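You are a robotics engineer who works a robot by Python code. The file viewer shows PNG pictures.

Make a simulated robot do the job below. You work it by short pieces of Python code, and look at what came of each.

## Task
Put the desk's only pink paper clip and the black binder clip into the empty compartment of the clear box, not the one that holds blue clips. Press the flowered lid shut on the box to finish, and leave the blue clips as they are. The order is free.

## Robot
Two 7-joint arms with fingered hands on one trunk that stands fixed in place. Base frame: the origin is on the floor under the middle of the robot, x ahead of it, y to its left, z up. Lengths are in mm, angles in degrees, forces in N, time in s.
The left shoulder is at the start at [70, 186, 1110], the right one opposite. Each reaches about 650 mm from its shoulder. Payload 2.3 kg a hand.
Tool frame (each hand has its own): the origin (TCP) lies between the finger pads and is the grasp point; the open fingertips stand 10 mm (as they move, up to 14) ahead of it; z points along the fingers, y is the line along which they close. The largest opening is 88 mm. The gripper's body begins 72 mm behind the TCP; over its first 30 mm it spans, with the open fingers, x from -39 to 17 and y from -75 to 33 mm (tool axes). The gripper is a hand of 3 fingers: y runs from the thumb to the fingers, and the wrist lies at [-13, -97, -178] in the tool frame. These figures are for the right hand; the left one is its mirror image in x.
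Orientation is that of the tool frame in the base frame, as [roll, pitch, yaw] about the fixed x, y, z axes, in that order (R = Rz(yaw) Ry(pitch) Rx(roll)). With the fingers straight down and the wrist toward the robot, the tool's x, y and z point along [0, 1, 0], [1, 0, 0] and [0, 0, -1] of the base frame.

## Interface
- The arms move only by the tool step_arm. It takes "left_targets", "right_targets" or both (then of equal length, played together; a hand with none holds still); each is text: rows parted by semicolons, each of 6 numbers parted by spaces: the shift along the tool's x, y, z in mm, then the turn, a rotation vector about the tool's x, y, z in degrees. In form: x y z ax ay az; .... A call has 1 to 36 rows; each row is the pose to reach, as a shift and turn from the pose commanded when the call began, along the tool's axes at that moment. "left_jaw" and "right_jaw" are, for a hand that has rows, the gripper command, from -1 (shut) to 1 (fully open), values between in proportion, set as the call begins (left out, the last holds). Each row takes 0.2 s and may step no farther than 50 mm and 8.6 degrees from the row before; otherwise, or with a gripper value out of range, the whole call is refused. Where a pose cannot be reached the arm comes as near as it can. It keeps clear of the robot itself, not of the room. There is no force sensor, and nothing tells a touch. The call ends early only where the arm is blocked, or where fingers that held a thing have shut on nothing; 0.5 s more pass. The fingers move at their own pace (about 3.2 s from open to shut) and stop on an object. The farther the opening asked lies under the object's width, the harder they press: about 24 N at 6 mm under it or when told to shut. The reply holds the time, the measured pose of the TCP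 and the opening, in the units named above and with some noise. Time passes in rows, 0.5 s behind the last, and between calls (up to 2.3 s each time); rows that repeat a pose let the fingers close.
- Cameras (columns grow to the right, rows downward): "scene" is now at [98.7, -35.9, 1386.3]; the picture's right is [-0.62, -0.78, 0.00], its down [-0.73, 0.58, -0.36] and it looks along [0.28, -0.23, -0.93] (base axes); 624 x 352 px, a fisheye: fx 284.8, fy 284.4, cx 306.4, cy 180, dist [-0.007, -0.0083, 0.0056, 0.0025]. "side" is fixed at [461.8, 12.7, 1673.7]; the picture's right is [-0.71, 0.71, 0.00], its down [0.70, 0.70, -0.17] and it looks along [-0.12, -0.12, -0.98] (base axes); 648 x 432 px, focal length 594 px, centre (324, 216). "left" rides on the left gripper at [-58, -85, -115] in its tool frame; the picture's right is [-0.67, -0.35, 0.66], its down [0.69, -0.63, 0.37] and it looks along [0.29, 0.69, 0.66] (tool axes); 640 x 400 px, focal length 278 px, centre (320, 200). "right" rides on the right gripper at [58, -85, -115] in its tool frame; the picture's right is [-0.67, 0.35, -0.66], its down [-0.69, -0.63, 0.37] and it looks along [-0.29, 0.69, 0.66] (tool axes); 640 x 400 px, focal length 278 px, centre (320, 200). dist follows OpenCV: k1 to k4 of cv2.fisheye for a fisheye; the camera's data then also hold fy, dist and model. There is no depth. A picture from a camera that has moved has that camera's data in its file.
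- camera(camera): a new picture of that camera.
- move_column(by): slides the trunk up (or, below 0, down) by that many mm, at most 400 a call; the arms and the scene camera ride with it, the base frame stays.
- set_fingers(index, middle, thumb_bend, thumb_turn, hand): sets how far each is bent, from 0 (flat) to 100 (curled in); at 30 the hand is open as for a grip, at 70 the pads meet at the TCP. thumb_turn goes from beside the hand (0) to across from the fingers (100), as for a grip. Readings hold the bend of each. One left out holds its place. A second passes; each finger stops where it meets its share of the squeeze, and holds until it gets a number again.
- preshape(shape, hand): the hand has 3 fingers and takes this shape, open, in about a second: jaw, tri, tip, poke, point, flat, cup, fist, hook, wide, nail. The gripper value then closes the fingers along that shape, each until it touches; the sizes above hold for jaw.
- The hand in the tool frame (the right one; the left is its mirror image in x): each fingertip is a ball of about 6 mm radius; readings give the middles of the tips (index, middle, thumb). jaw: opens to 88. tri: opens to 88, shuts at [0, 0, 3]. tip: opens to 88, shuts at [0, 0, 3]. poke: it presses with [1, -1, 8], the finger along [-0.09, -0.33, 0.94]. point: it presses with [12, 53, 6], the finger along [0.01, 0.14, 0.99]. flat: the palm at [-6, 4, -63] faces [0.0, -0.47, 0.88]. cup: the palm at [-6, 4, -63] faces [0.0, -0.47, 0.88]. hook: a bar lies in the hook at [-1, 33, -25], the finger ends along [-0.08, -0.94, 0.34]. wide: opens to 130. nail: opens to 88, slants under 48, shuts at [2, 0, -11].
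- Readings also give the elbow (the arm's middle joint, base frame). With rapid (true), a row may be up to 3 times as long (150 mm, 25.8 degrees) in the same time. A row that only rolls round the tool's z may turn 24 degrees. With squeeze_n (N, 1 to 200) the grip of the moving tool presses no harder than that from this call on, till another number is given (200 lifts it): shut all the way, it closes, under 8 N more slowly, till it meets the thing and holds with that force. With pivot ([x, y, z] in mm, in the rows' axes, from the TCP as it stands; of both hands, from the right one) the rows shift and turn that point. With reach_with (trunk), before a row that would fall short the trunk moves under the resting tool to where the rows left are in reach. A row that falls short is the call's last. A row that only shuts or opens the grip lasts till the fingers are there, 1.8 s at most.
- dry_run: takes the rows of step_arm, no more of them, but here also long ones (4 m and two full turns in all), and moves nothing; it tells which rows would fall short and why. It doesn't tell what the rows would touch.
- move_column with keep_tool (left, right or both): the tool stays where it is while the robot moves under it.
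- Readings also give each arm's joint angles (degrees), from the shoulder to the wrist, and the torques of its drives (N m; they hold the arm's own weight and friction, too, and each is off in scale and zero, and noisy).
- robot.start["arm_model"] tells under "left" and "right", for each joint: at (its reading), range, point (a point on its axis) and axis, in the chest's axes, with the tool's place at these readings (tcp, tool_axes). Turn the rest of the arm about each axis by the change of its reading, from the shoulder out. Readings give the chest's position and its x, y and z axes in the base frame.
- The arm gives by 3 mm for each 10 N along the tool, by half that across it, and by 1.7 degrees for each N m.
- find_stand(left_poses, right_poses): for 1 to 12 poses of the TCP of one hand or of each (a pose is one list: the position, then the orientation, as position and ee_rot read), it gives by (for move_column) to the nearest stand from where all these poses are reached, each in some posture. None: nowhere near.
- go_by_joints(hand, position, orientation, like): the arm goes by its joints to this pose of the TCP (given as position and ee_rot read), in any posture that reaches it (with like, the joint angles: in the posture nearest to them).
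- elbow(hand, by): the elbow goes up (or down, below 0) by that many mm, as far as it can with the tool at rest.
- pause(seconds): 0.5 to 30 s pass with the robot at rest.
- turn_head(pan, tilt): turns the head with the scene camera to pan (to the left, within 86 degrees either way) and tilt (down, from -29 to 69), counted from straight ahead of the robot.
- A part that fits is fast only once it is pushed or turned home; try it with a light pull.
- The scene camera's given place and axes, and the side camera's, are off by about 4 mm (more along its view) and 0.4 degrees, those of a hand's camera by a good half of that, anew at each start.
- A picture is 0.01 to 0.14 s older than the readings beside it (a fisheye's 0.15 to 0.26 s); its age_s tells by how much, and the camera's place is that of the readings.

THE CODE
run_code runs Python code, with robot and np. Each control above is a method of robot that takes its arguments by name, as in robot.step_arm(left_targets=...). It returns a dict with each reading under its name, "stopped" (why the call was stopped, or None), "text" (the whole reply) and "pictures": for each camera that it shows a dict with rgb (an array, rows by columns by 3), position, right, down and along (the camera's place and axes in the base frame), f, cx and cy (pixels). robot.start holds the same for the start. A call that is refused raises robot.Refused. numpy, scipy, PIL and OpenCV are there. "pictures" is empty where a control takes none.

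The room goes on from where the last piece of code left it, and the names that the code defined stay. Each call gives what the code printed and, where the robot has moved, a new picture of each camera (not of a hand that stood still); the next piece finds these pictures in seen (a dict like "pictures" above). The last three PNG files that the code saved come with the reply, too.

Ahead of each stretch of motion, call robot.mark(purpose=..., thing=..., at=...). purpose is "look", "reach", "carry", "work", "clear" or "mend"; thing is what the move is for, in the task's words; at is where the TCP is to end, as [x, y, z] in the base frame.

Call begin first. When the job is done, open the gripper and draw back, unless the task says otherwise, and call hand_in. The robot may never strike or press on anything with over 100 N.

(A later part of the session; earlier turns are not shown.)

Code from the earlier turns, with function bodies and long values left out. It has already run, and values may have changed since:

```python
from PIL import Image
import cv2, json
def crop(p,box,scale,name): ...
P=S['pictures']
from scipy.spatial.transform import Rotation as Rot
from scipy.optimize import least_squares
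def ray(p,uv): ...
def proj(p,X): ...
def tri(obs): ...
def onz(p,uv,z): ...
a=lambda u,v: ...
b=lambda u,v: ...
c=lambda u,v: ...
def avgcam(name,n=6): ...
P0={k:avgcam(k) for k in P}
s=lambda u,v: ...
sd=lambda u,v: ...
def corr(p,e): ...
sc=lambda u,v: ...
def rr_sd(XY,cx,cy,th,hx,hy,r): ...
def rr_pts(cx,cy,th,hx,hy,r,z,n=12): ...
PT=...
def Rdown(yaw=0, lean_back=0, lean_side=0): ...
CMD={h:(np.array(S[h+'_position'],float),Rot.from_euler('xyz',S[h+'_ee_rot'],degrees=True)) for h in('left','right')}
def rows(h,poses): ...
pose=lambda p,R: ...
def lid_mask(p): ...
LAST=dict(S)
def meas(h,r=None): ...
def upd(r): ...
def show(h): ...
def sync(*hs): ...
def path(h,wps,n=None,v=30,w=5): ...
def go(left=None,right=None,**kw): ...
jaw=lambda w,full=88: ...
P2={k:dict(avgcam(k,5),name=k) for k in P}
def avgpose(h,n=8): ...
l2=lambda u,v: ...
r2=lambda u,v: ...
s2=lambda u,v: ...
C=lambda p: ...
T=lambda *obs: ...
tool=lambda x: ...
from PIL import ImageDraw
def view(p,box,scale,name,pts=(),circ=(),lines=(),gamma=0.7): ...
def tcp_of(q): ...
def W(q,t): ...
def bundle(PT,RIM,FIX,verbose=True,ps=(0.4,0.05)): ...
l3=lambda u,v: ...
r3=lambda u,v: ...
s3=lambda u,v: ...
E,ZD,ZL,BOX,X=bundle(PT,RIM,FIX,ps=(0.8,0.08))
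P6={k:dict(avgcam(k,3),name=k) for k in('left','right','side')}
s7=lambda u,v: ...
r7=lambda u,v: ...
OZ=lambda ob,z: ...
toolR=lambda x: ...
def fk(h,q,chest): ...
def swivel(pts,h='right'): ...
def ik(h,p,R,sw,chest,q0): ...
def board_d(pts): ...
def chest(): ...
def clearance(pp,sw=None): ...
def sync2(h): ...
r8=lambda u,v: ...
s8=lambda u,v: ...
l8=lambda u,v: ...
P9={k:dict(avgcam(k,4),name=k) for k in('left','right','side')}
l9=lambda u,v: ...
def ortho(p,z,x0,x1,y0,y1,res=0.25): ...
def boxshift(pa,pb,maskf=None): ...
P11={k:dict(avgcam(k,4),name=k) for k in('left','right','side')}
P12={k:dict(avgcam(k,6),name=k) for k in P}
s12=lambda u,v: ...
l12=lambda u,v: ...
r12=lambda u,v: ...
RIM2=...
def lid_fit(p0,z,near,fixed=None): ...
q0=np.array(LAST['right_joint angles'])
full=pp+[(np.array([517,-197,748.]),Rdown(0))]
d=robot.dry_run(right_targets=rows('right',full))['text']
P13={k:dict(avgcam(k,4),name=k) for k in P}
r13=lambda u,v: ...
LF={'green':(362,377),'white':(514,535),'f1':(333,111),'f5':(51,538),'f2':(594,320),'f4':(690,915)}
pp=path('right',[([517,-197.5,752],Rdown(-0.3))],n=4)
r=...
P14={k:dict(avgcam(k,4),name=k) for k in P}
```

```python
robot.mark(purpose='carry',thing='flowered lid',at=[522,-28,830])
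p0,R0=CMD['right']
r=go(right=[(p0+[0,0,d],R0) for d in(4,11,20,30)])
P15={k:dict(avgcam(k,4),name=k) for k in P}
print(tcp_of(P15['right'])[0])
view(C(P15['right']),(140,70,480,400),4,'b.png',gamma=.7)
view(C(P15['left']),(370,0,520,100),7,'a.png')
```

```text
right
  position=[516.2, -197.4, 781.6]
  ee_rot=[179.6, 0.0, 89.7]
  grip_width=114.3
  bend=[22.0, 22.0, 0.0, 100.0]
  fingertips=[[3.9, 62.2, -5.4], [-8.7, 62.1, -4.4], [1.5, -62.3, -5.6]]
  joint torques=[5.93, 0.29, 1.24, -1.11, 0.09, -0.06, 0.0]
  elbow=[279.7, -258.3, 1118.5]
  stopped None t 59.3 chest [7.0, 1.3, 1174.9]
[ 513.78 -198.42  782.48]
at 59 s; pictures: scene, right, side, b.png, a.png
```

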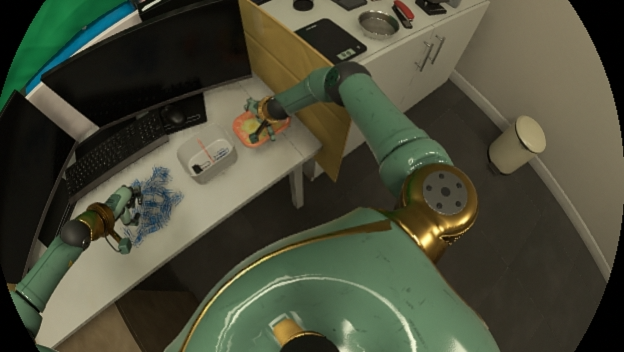

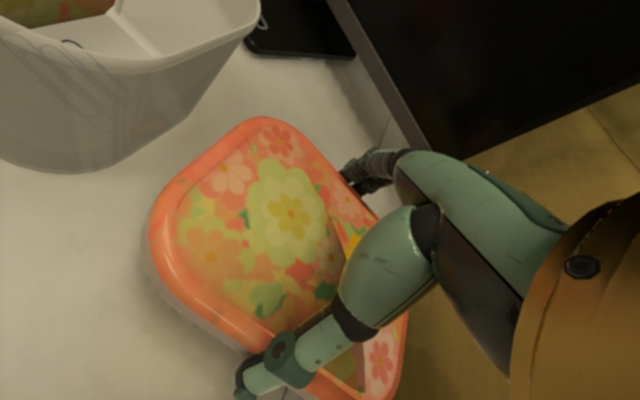

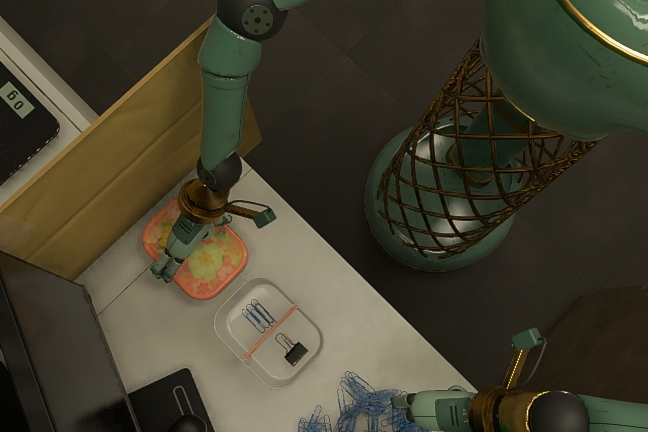

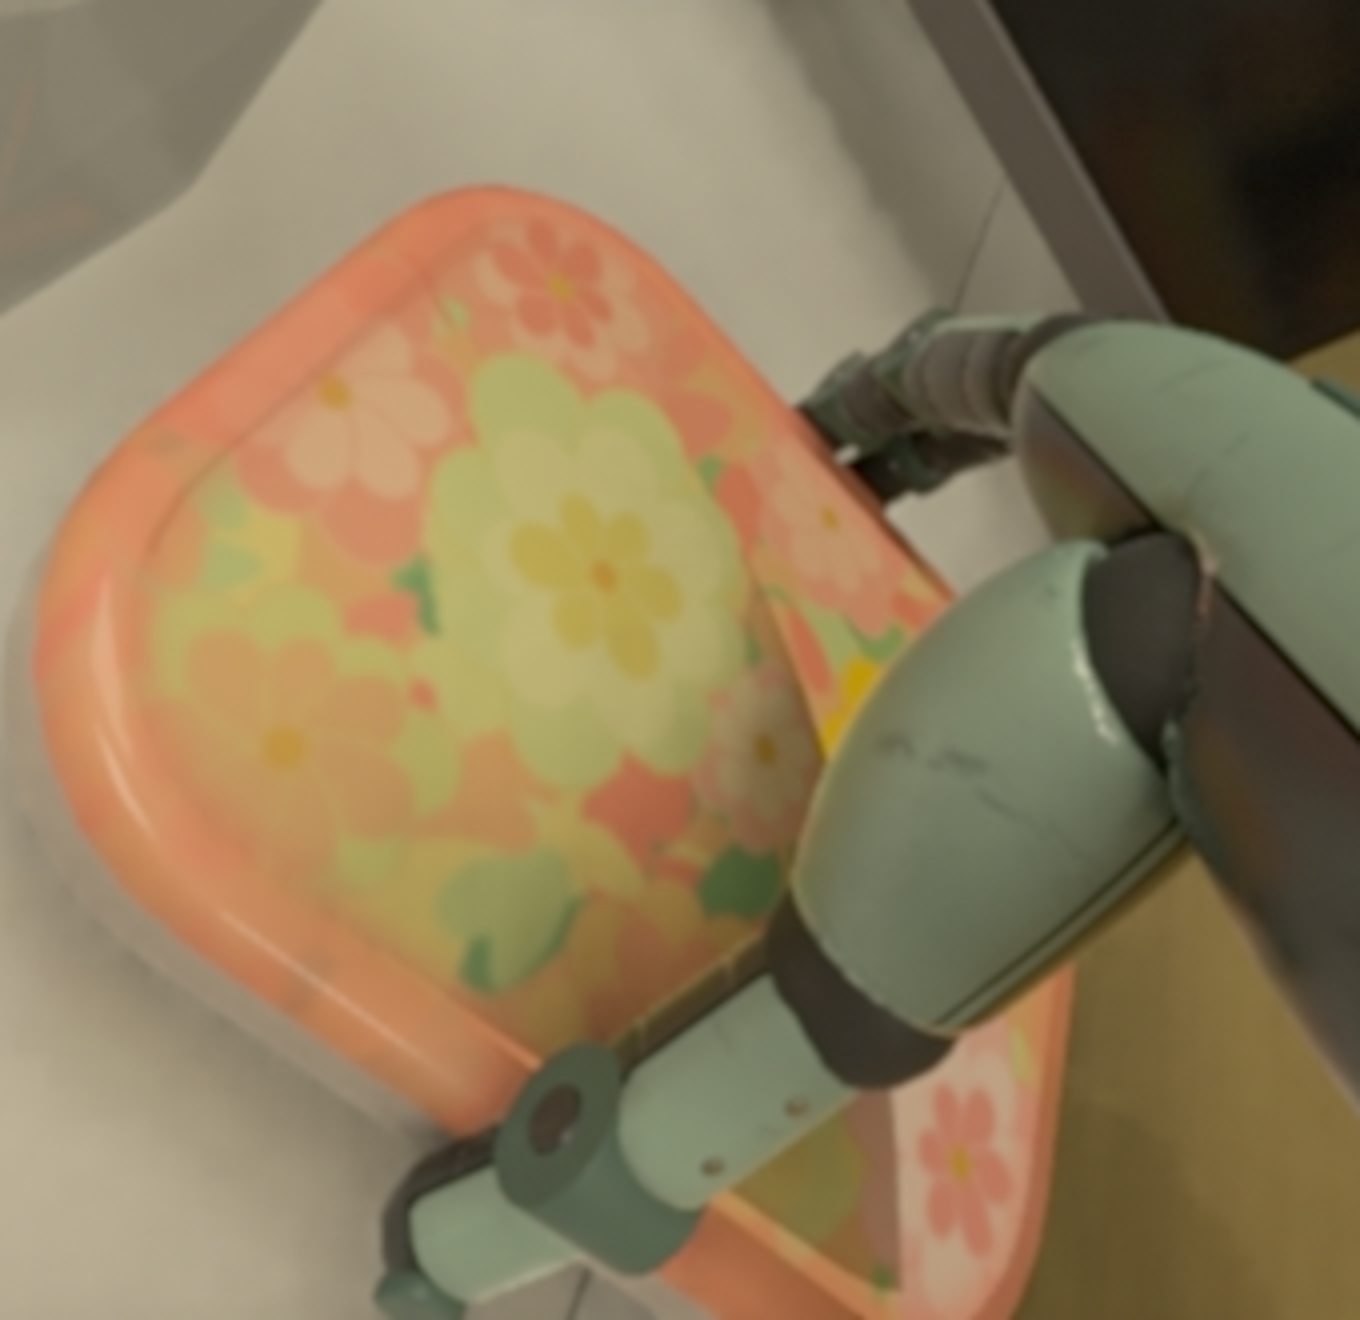

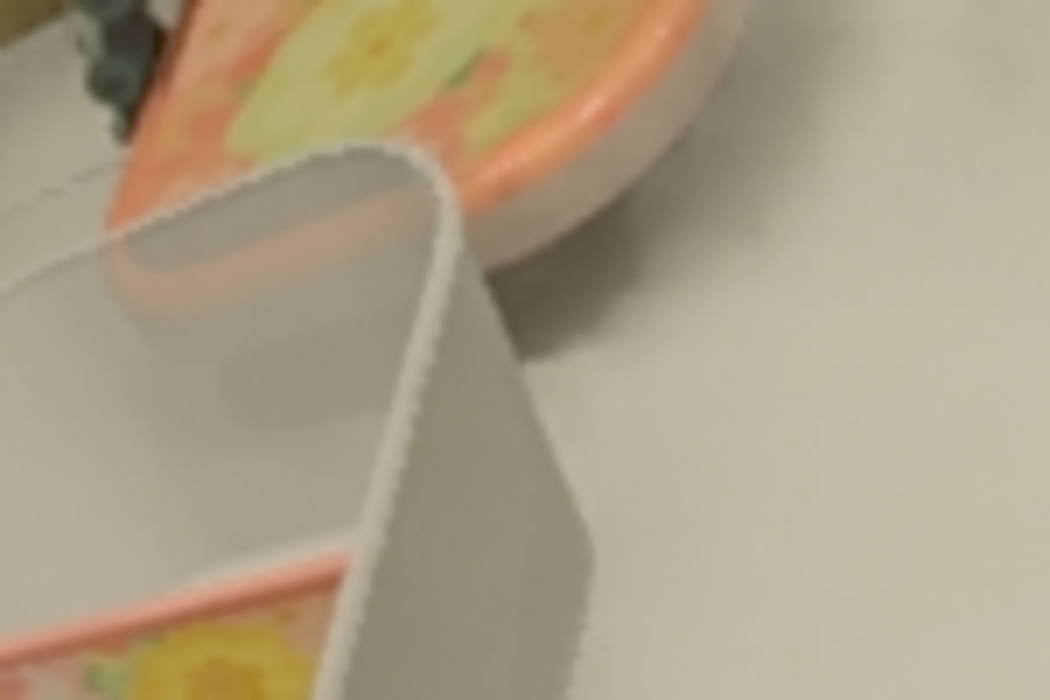

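```python
pp=path('right',[([517.5,-193,832],Rdown(-0.3)),([519,-155,850],Rdown(0)),([521.5,-55,848],Rdown(0)),([522,-28,837],Rdown(0))],n=12)
d=robot.dry_run(right_targets=rows('right',pp+[(np.array([522,-28,810.]),Rdown(0))]))['text']; print(d)
if clearance(pp)>55 and d.startswith('every'): r=go(right=pp)
P16={k:dict(avgcam(k,6),name=k) for k in P}
print(tcp_of(P16['right'])[0])
view(C(P16['right']),(100,70,440,400),4,'b.png',gamma=.7)
view(C(P16['left']),(310,0,490,180),7,'a.png')
view(C(P16['side']),(200,255,340,400),8,'c.png')
```

```text
every row is in reach
right fingertips at the last pose, as now bent (base frame): [[584.0, -23.0, 816.0], [584.0, -37.0, 814.0], [460.0, -27.0, 815.0]]
swivel 42 clear [65, 67, 71, 80, 101, 118, 134, 149, 161, 169, 175, 178]
right
  position=[520.4, -29.9, 834.0]
  ee_rot=[179.7, 0.1, 90.1]
  grip_width=113.4
  bend=[22.0, 23.0, 0.0, 100.0]
  fingertips=[[4.6, 61.0, -4.7], [-9.4, 60.8, -3.9], [1.7, -63.4, -6.3]]
  joint torques=[6.87, 0.78, 1.36, -0.9, -0.16, -0.1, 0.08]
  elbow=[297.5, -159.2, 1146.6]
  stopped None t 62.1 chest [7.4, 2.9, 1176.7]
[520.73 -29.44 837.16]
at 62 s; pictures: scene, right, side, b.png, a.png, c.png
```

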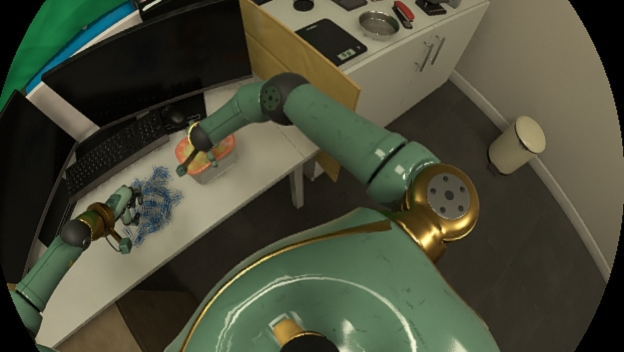

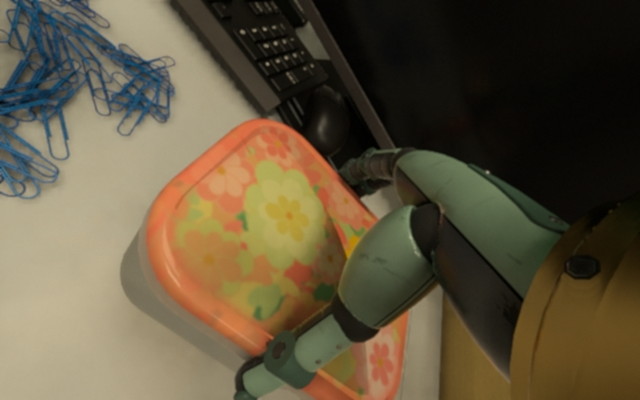

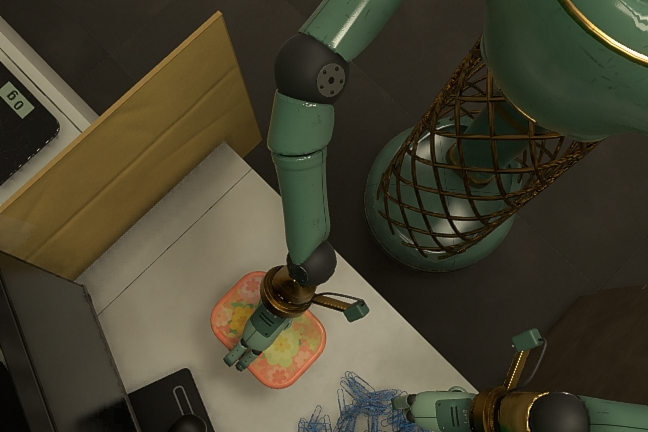

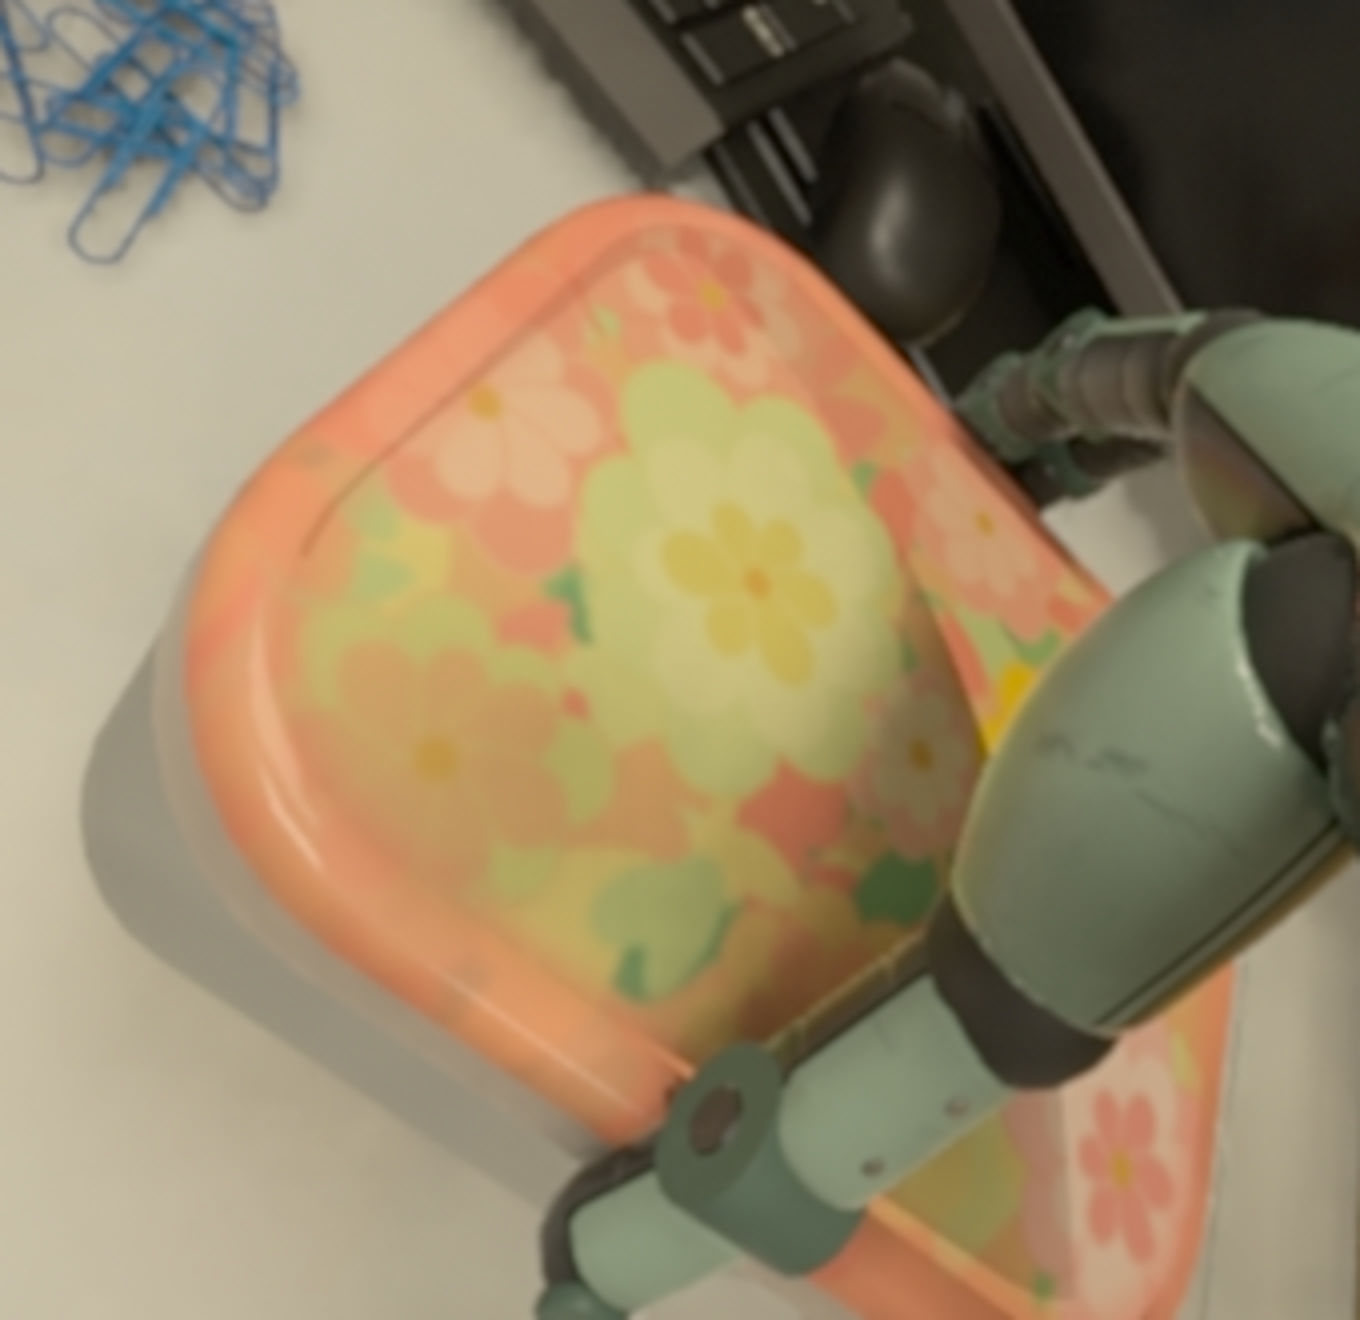

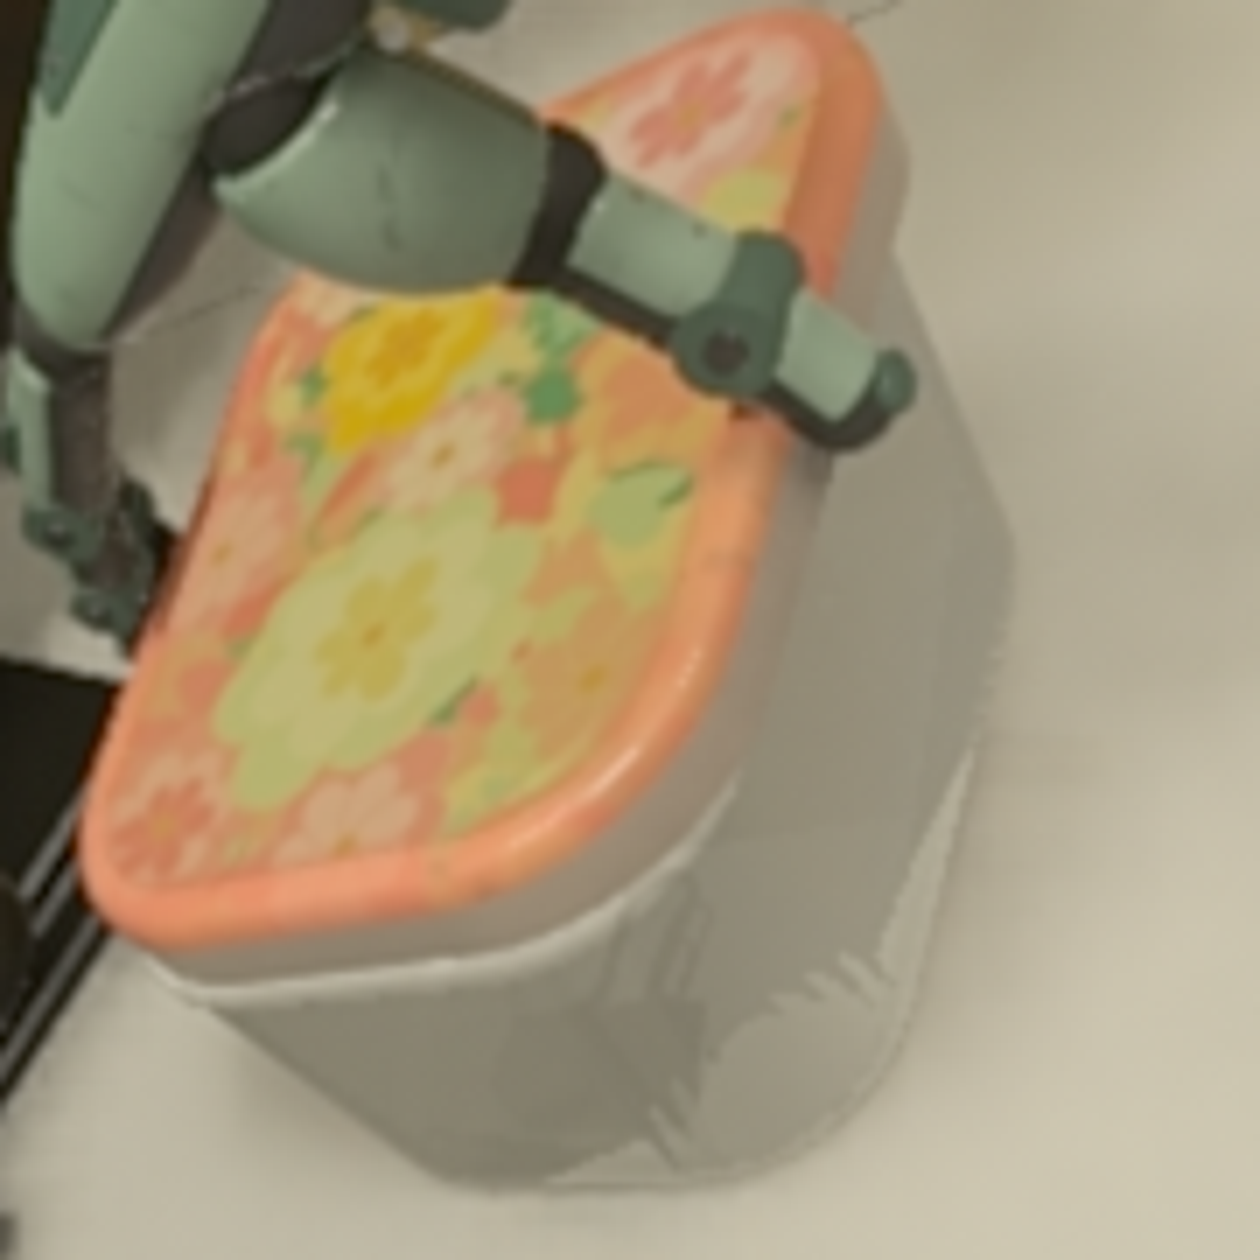

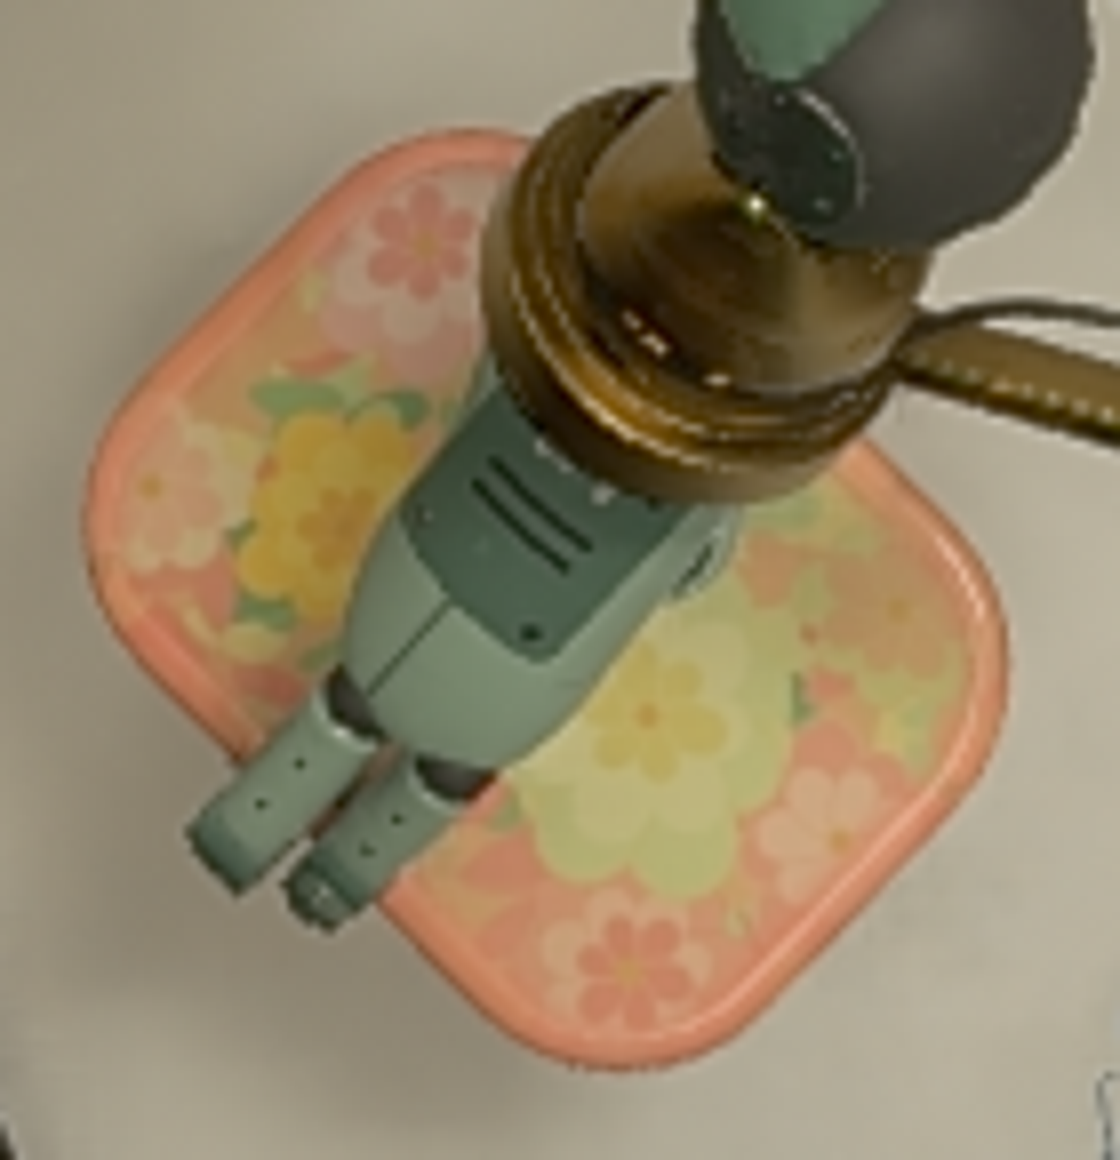

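```python
r16=lambda u,v:(P16['right'],np.array([100+u/4,70+v/4])); l16=lambda u,v:(P16['left'],np.array([310+u/7,v/7])); s16=lambda u,v:(P16['side'],np.array([200+u/8,255+v/8])); r14=lambda u,v:(P14['right'],np.array([140+u/4,70+v/4]))
LM={k:Rot.from_euler('z',0.38,degrees=True).apply(X[k]-[517.3,-198.95,ZL]) for k in('green','yellow','white','f1','f2','f3','f4','f5')}
def lidpose(obs,x0=(521,-30,848,0,0,0)):
    cs={id(o[1][0]):C(o[1][0]) for o in obs}
    f=lambda x:np.concatenate([proj(cs[id(p)],Rot.from_euler('xyz',x[3:],degrees=True).apply(LM[k])+x[:3])-uv for k,(p,uv) in obs])
    o=least_squares(f,x0); return o.x,o.fun.std().round(2)
OR=[(k,r16(*u)) for k,u in dict(green=(757,582),white=(921,755),f1=(712,297),f5=(437,759),f2=(985,523),f4=(1121,1169)).items()]
OL=[(k,l16(*u)) for k,u in dict(green=(374,634),white=(443,455),f1=(165,825),f5=(594,678),f2=(222,555),f4=(691,111),yellow=(402,347)).items()]
OS=[(k,s16(*u)) for k,u in dict(green=(648,714),f1=(630,968),f5=(898,608),f3=(151,486),f4=(424,243)).items()]
O14=[(k,r14(*u)) for k,u in dict(green=(604,577),white=(768,749),f1=(558,291),f5=(284,752),f2=(831,517),f4=(969,1162)).items()]
print('on desk, right cam',lidpose(O14,(515,-199,765,0,0,0)))
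print('right',lidpose(OR));print('left',lidpose(OL));print('left+side',lidpose(OL+OS));print('all',lidpose(OR+OL+OS))
print('outline',lid_fit(P16['side'],843,[520,-30,0]))
print('box moved?',boxshift(P9['side'],P15['side']),boxshift(P12['side'],P15['side']),boxshift(P0['side'],P15['side']))
im=ortho(P15['side'],827,450,590,-120,60,1/7); im=np.clip((im-70)*2.4,0,255).astype(np.uint8); I=Image.fromarray(im); dr=ImageDraw.Draw(I)
for q in rr_pts(521.4,-28.6,-0.2,53.9,73.5,30.1,827,n=5): u,v=(60-q[1])*7,(590-q[0])*7; dr.ellipse([u-2,v-2,u+2,v+2],fill='blue')
I.save('a.png')
```

```text
on desk, right cam (array([ 515.07, -200.96,  765.9 ,    0.25,   -0.58,    0.25]), np.float64(0.42))
right (array([519.73, -32.5 , 848.21,   0.47,  -0.35,   0.71]), np.float64(0.45))
left (array([516.1 , -30.15, 848.59,   0.75,   0.1 ,   0.97]), np.float64(0.28))
left+side (array([517.54, -31.85, 847.15,   0.34,   0.01,   0.61]), np.float64(0.34))
all (array([519.04, -32.31, 848.1 ,   0.75,   0.11,   0.65]), np.float64(0.96))
outline (array([517.85, -31.56,   0.47,  57.18,  76.16,  35.43]), 225, np.float64(0.18))
box moved? [-0.02 -0.01  0.06] [0.   0.   0.01] [3.03 0.03 0.24]
at 62 s; pictures: a.png
```

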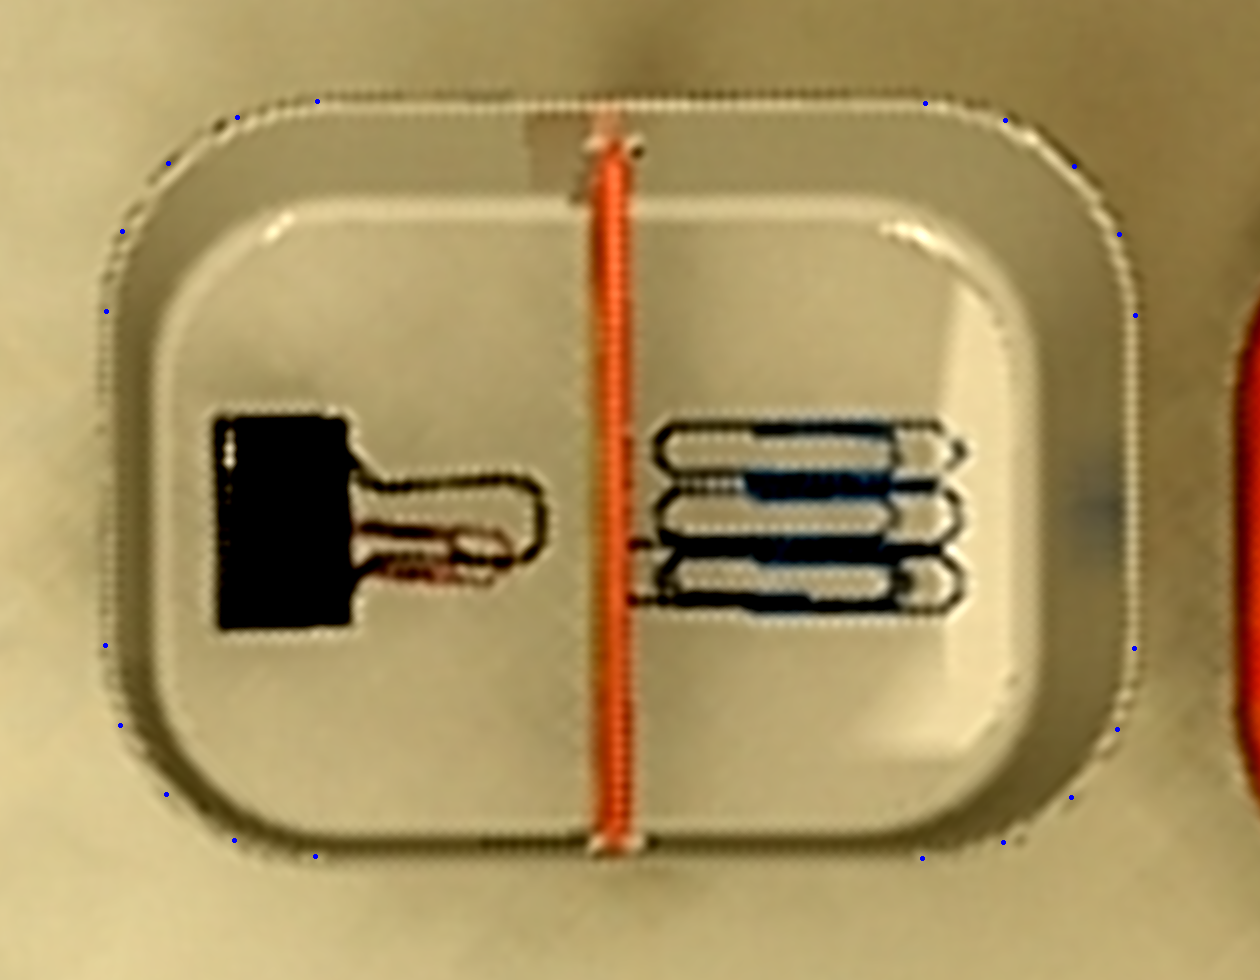

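```python
p0,R0=CMD['right']; R1=Rot.from_euler('xyz',[-0.45,0,-0.45],degrees=True)*R0
robot.mark(purpose='carry',thing='flowered lid',at=[525,-26,826])
r=go(right=[(p0+d,R1) for d in np.array([(2.6,2,-1),(3.3,2.5,-3),(3.3,2.5,-7),(3.3,2.5,-11)])])
def look():
    Q={k:dict(avgcam(k,5),name=k) for k in ('left','right','side')}
    print(tcp_of(Q['right'])[0])
    view(C(Q['right']),(100,70,440,400),3,'b.png',gamma=.7)
    view(C(Q['left']),(310,0,490,180),7,'a.png')
    view(C(Q['side']),(200,255,340,400),7,'c.png')
    return Q
P17=look()
print('outline',lid_fit(P17['side'],832,[521,-29,0]))
```

```text
right
  position=[521.9, -25.9, 831.5]
  ee_rot=[-179.8, 0.5, 89.5]
  grip_width=113.4
  bend=[22.0, 23.0, 0.0, 100.0]
  fingertips=[[5.5, 62.4, -6.4], [-9.4, 60.8, -3.9], [0.3, -63.5, -5.8]]
  joint torques=[1.37, 0.45, 0.32, 0.42, 0.26, 0.08, -0.03]
  elbow=[290.9, -148.2, 1136.8]
  stopped None t 63.4 chest [2.8, 2.3, 1177.2]
[522.93 -26.5  831.02]
outline (array([521.87, -28.59,   0.16,  57.61,  76.91,  35.88]), 224, np.float64(0.2))
at 63 s; pictures: scene, right, side, b.png, a.png, c.png
```

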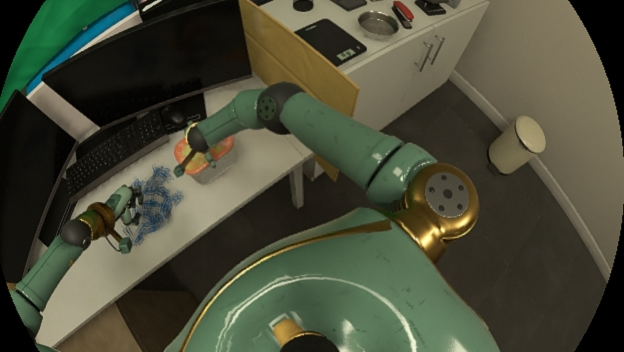

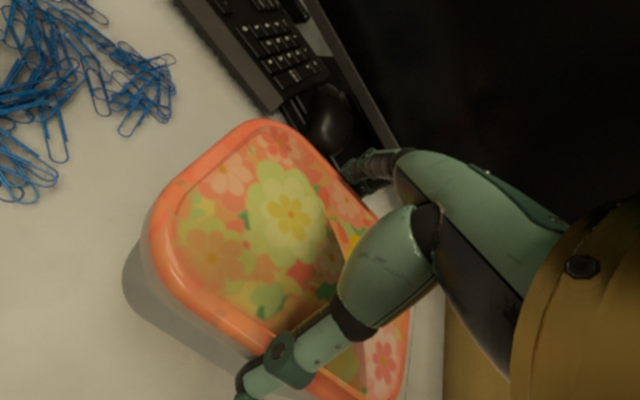

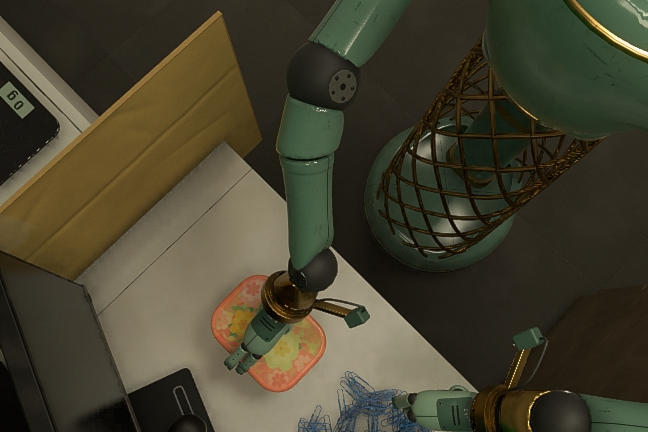

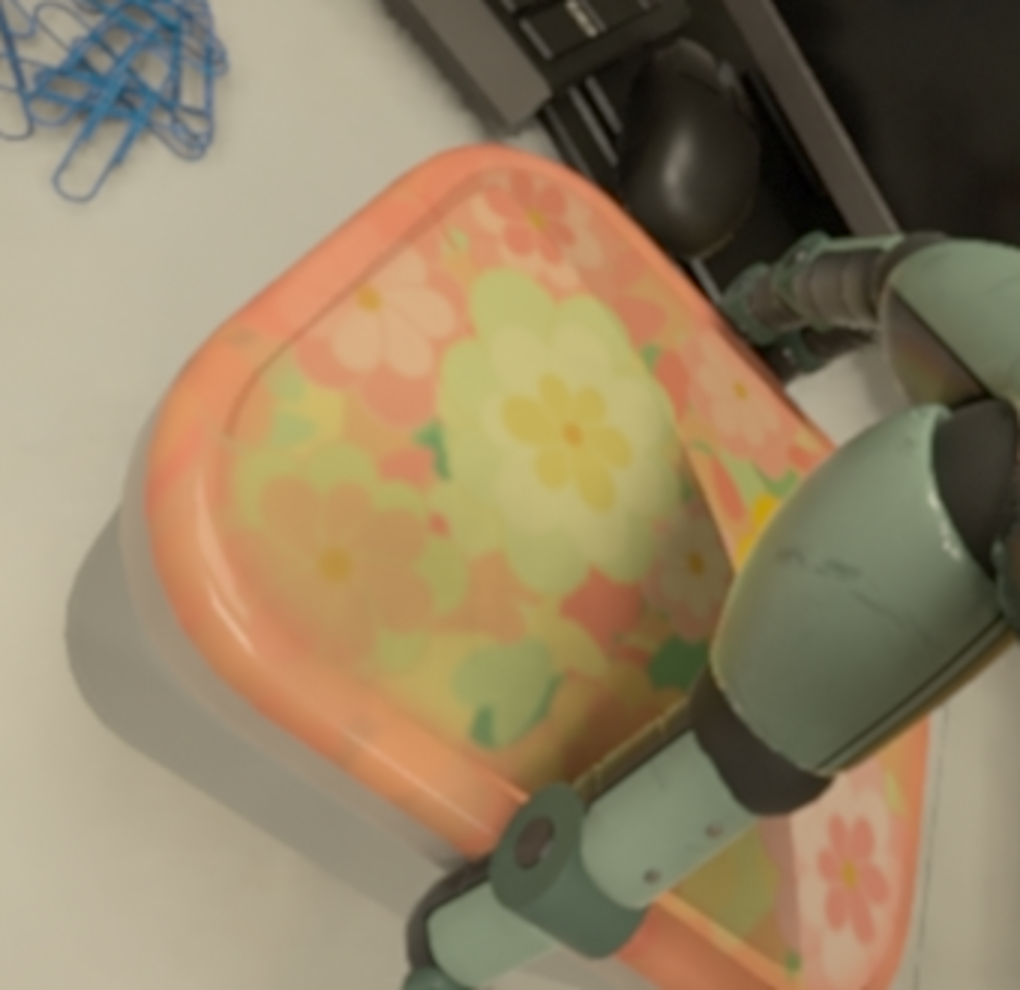

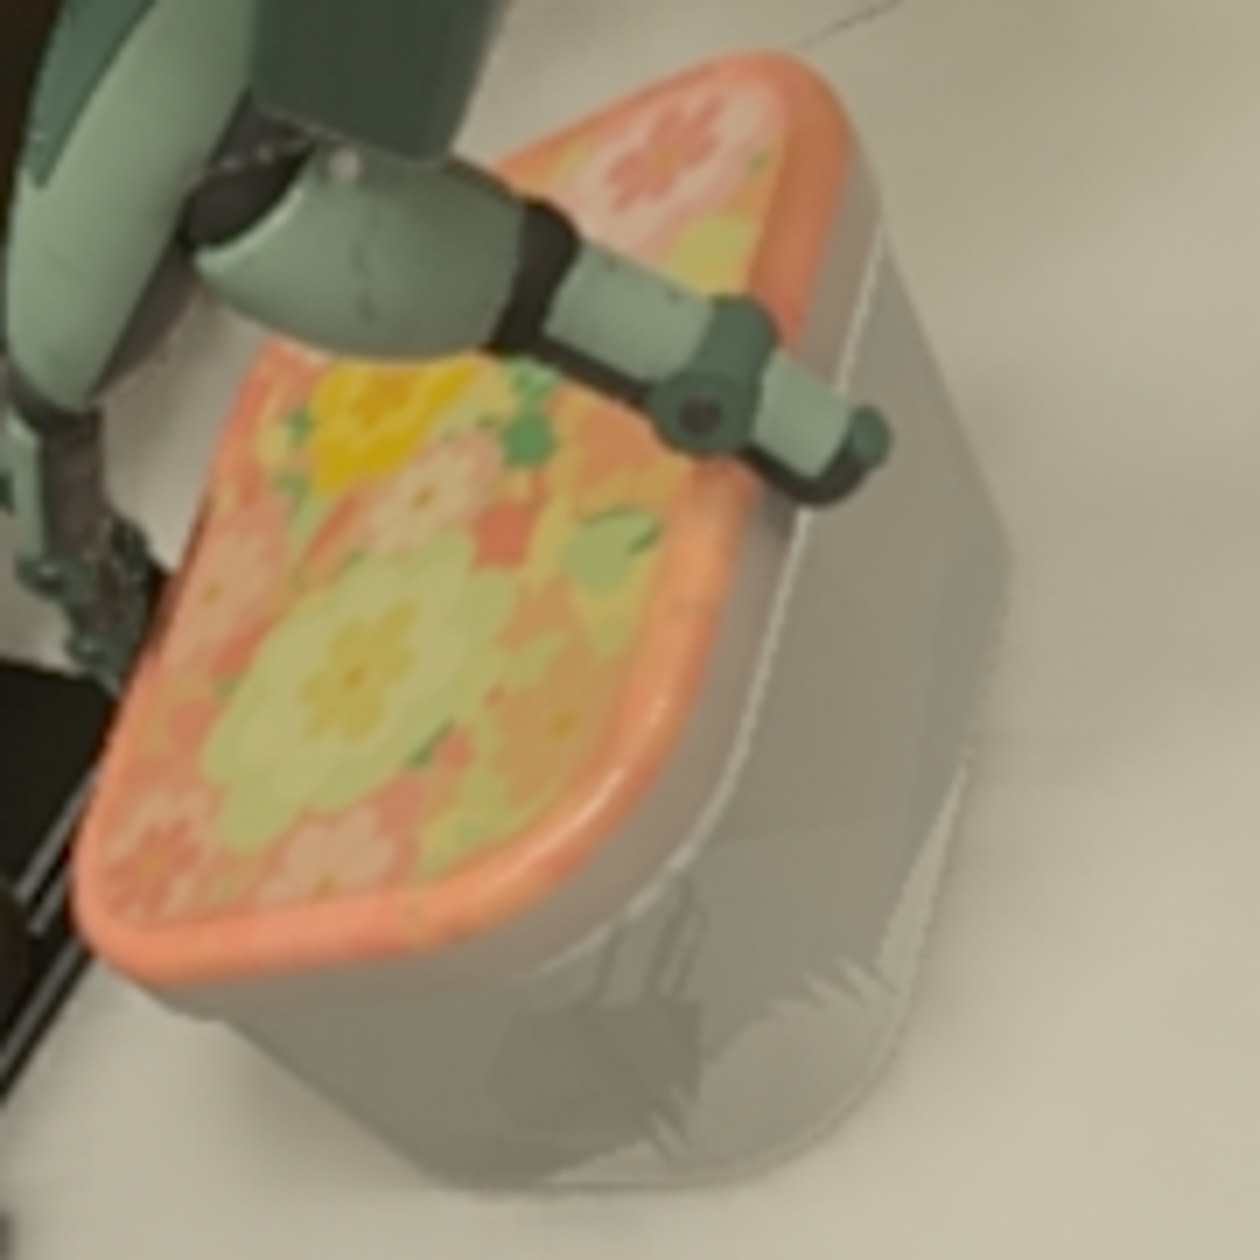

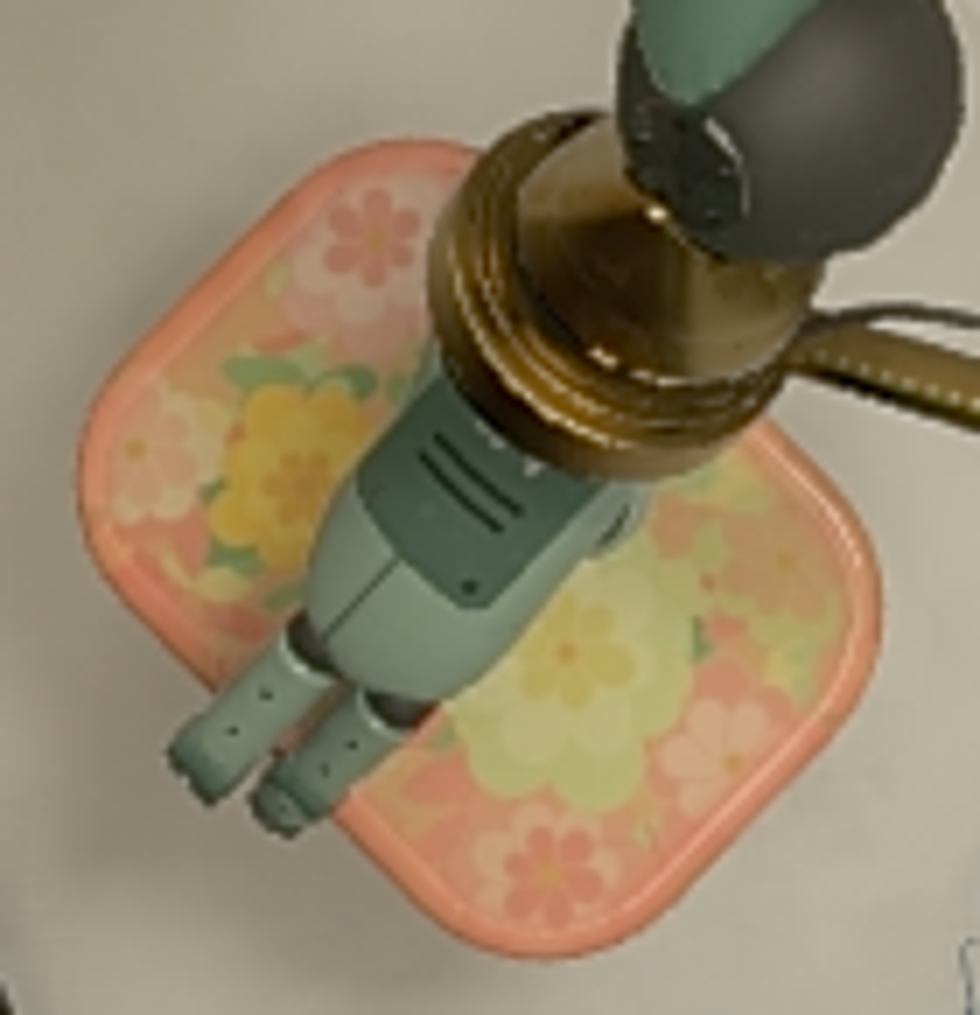

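```python
print('skirt on desk (rel. lid centre)')
xx,_=lidpose([(k,o) for k in LM for o in PT[k][2] if o[0] is P2['left']],(517,-199,765,0,0,0)); print(xx)
for u in[(520,487),(600,492),(680,478),(750,432),(800,360),(870,230),(945,85)]: print(OZ(l2(*u),ZD)-[517.3,-199,0])
for u in[(5,700),(30,820),(100,930),(250,1040),(400,1135)]: print('r14',OZ(r14(*u),751.2)-[515.07,-200.96,0])
l17=lambda u,v:(P17['left'],np.array([310+u/7,v/7])); s17=lambda u,v:(P17['side'],np.array([200+u/7,255+v/7]))
OL=[(k,l17(*u)) for k,u in dict(green=(354,677),white=(423,499),f1=(155,862),f5=(565,723),f2=(211,592),f4=(664,157),yellow=(382,392)).items()]
OS=[(k,s17(*u)) for k,u in dict(green=(568,652),f1=(550,873),f5=(786,560),f3=(135,449),f4=(376,240)).items()]
print(lidpose(OL+OS),lidpose(OL)); print(lid_fit(P17['side'],838,[521,-29,0]))
def enh(p,box,scale,name,lo=70,hi=190):
    q=dict(p); q['rgb']=np.clip((p['rgb']-lo)/(hi-lo),0,1)*255; view(q,box,scale,name,gamma=1)
enh(P17['left'],(370,0,460,150),9,'a.png',50,170)
enh(P17['right'],(115,190,275,390),6,'b.png',60,170)
enh(P6['left'],(500,0,640,140),8,'c.png',20,200)
```

```text
skirt on desk (rel. lid centre)
[ 518.43 -200.3   764.53   -0.6     0.01   -0.44]
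[  6.72  75.9  750.03]
[-19.78  75.32 750.03]
[-40.51  69.62 750.03]
[-52.63  56.04 750.03]
[-55.93  36.13 750.03]
[-56.83   0.23 750.03]
[-57.06 -40.19 750.03]
r14 [-46.09  66.37 751.2 ]
r14 [-53.1   57.31 751.2 ]
r14 [-57.19  46.11 751.2 ]
r14 [-57.7   28.47 751.2 ]
r14 [-57.18   9.87 751.2 ]
(array([520.88, -28.53, 842.26,  -0.31,   0.83,   0.21]), np.float64(0.42)) (array([519.21, -26.94, 843.76,   0.16,   0.93,   0.67]), np.float64(0.37))
(array([521.42, -28.29,   0.16,  57.2 ,  76.37,  35.62]), 224, np.float64(0.2))
at 63 s; pictures: a.png, b.png, c.png
```

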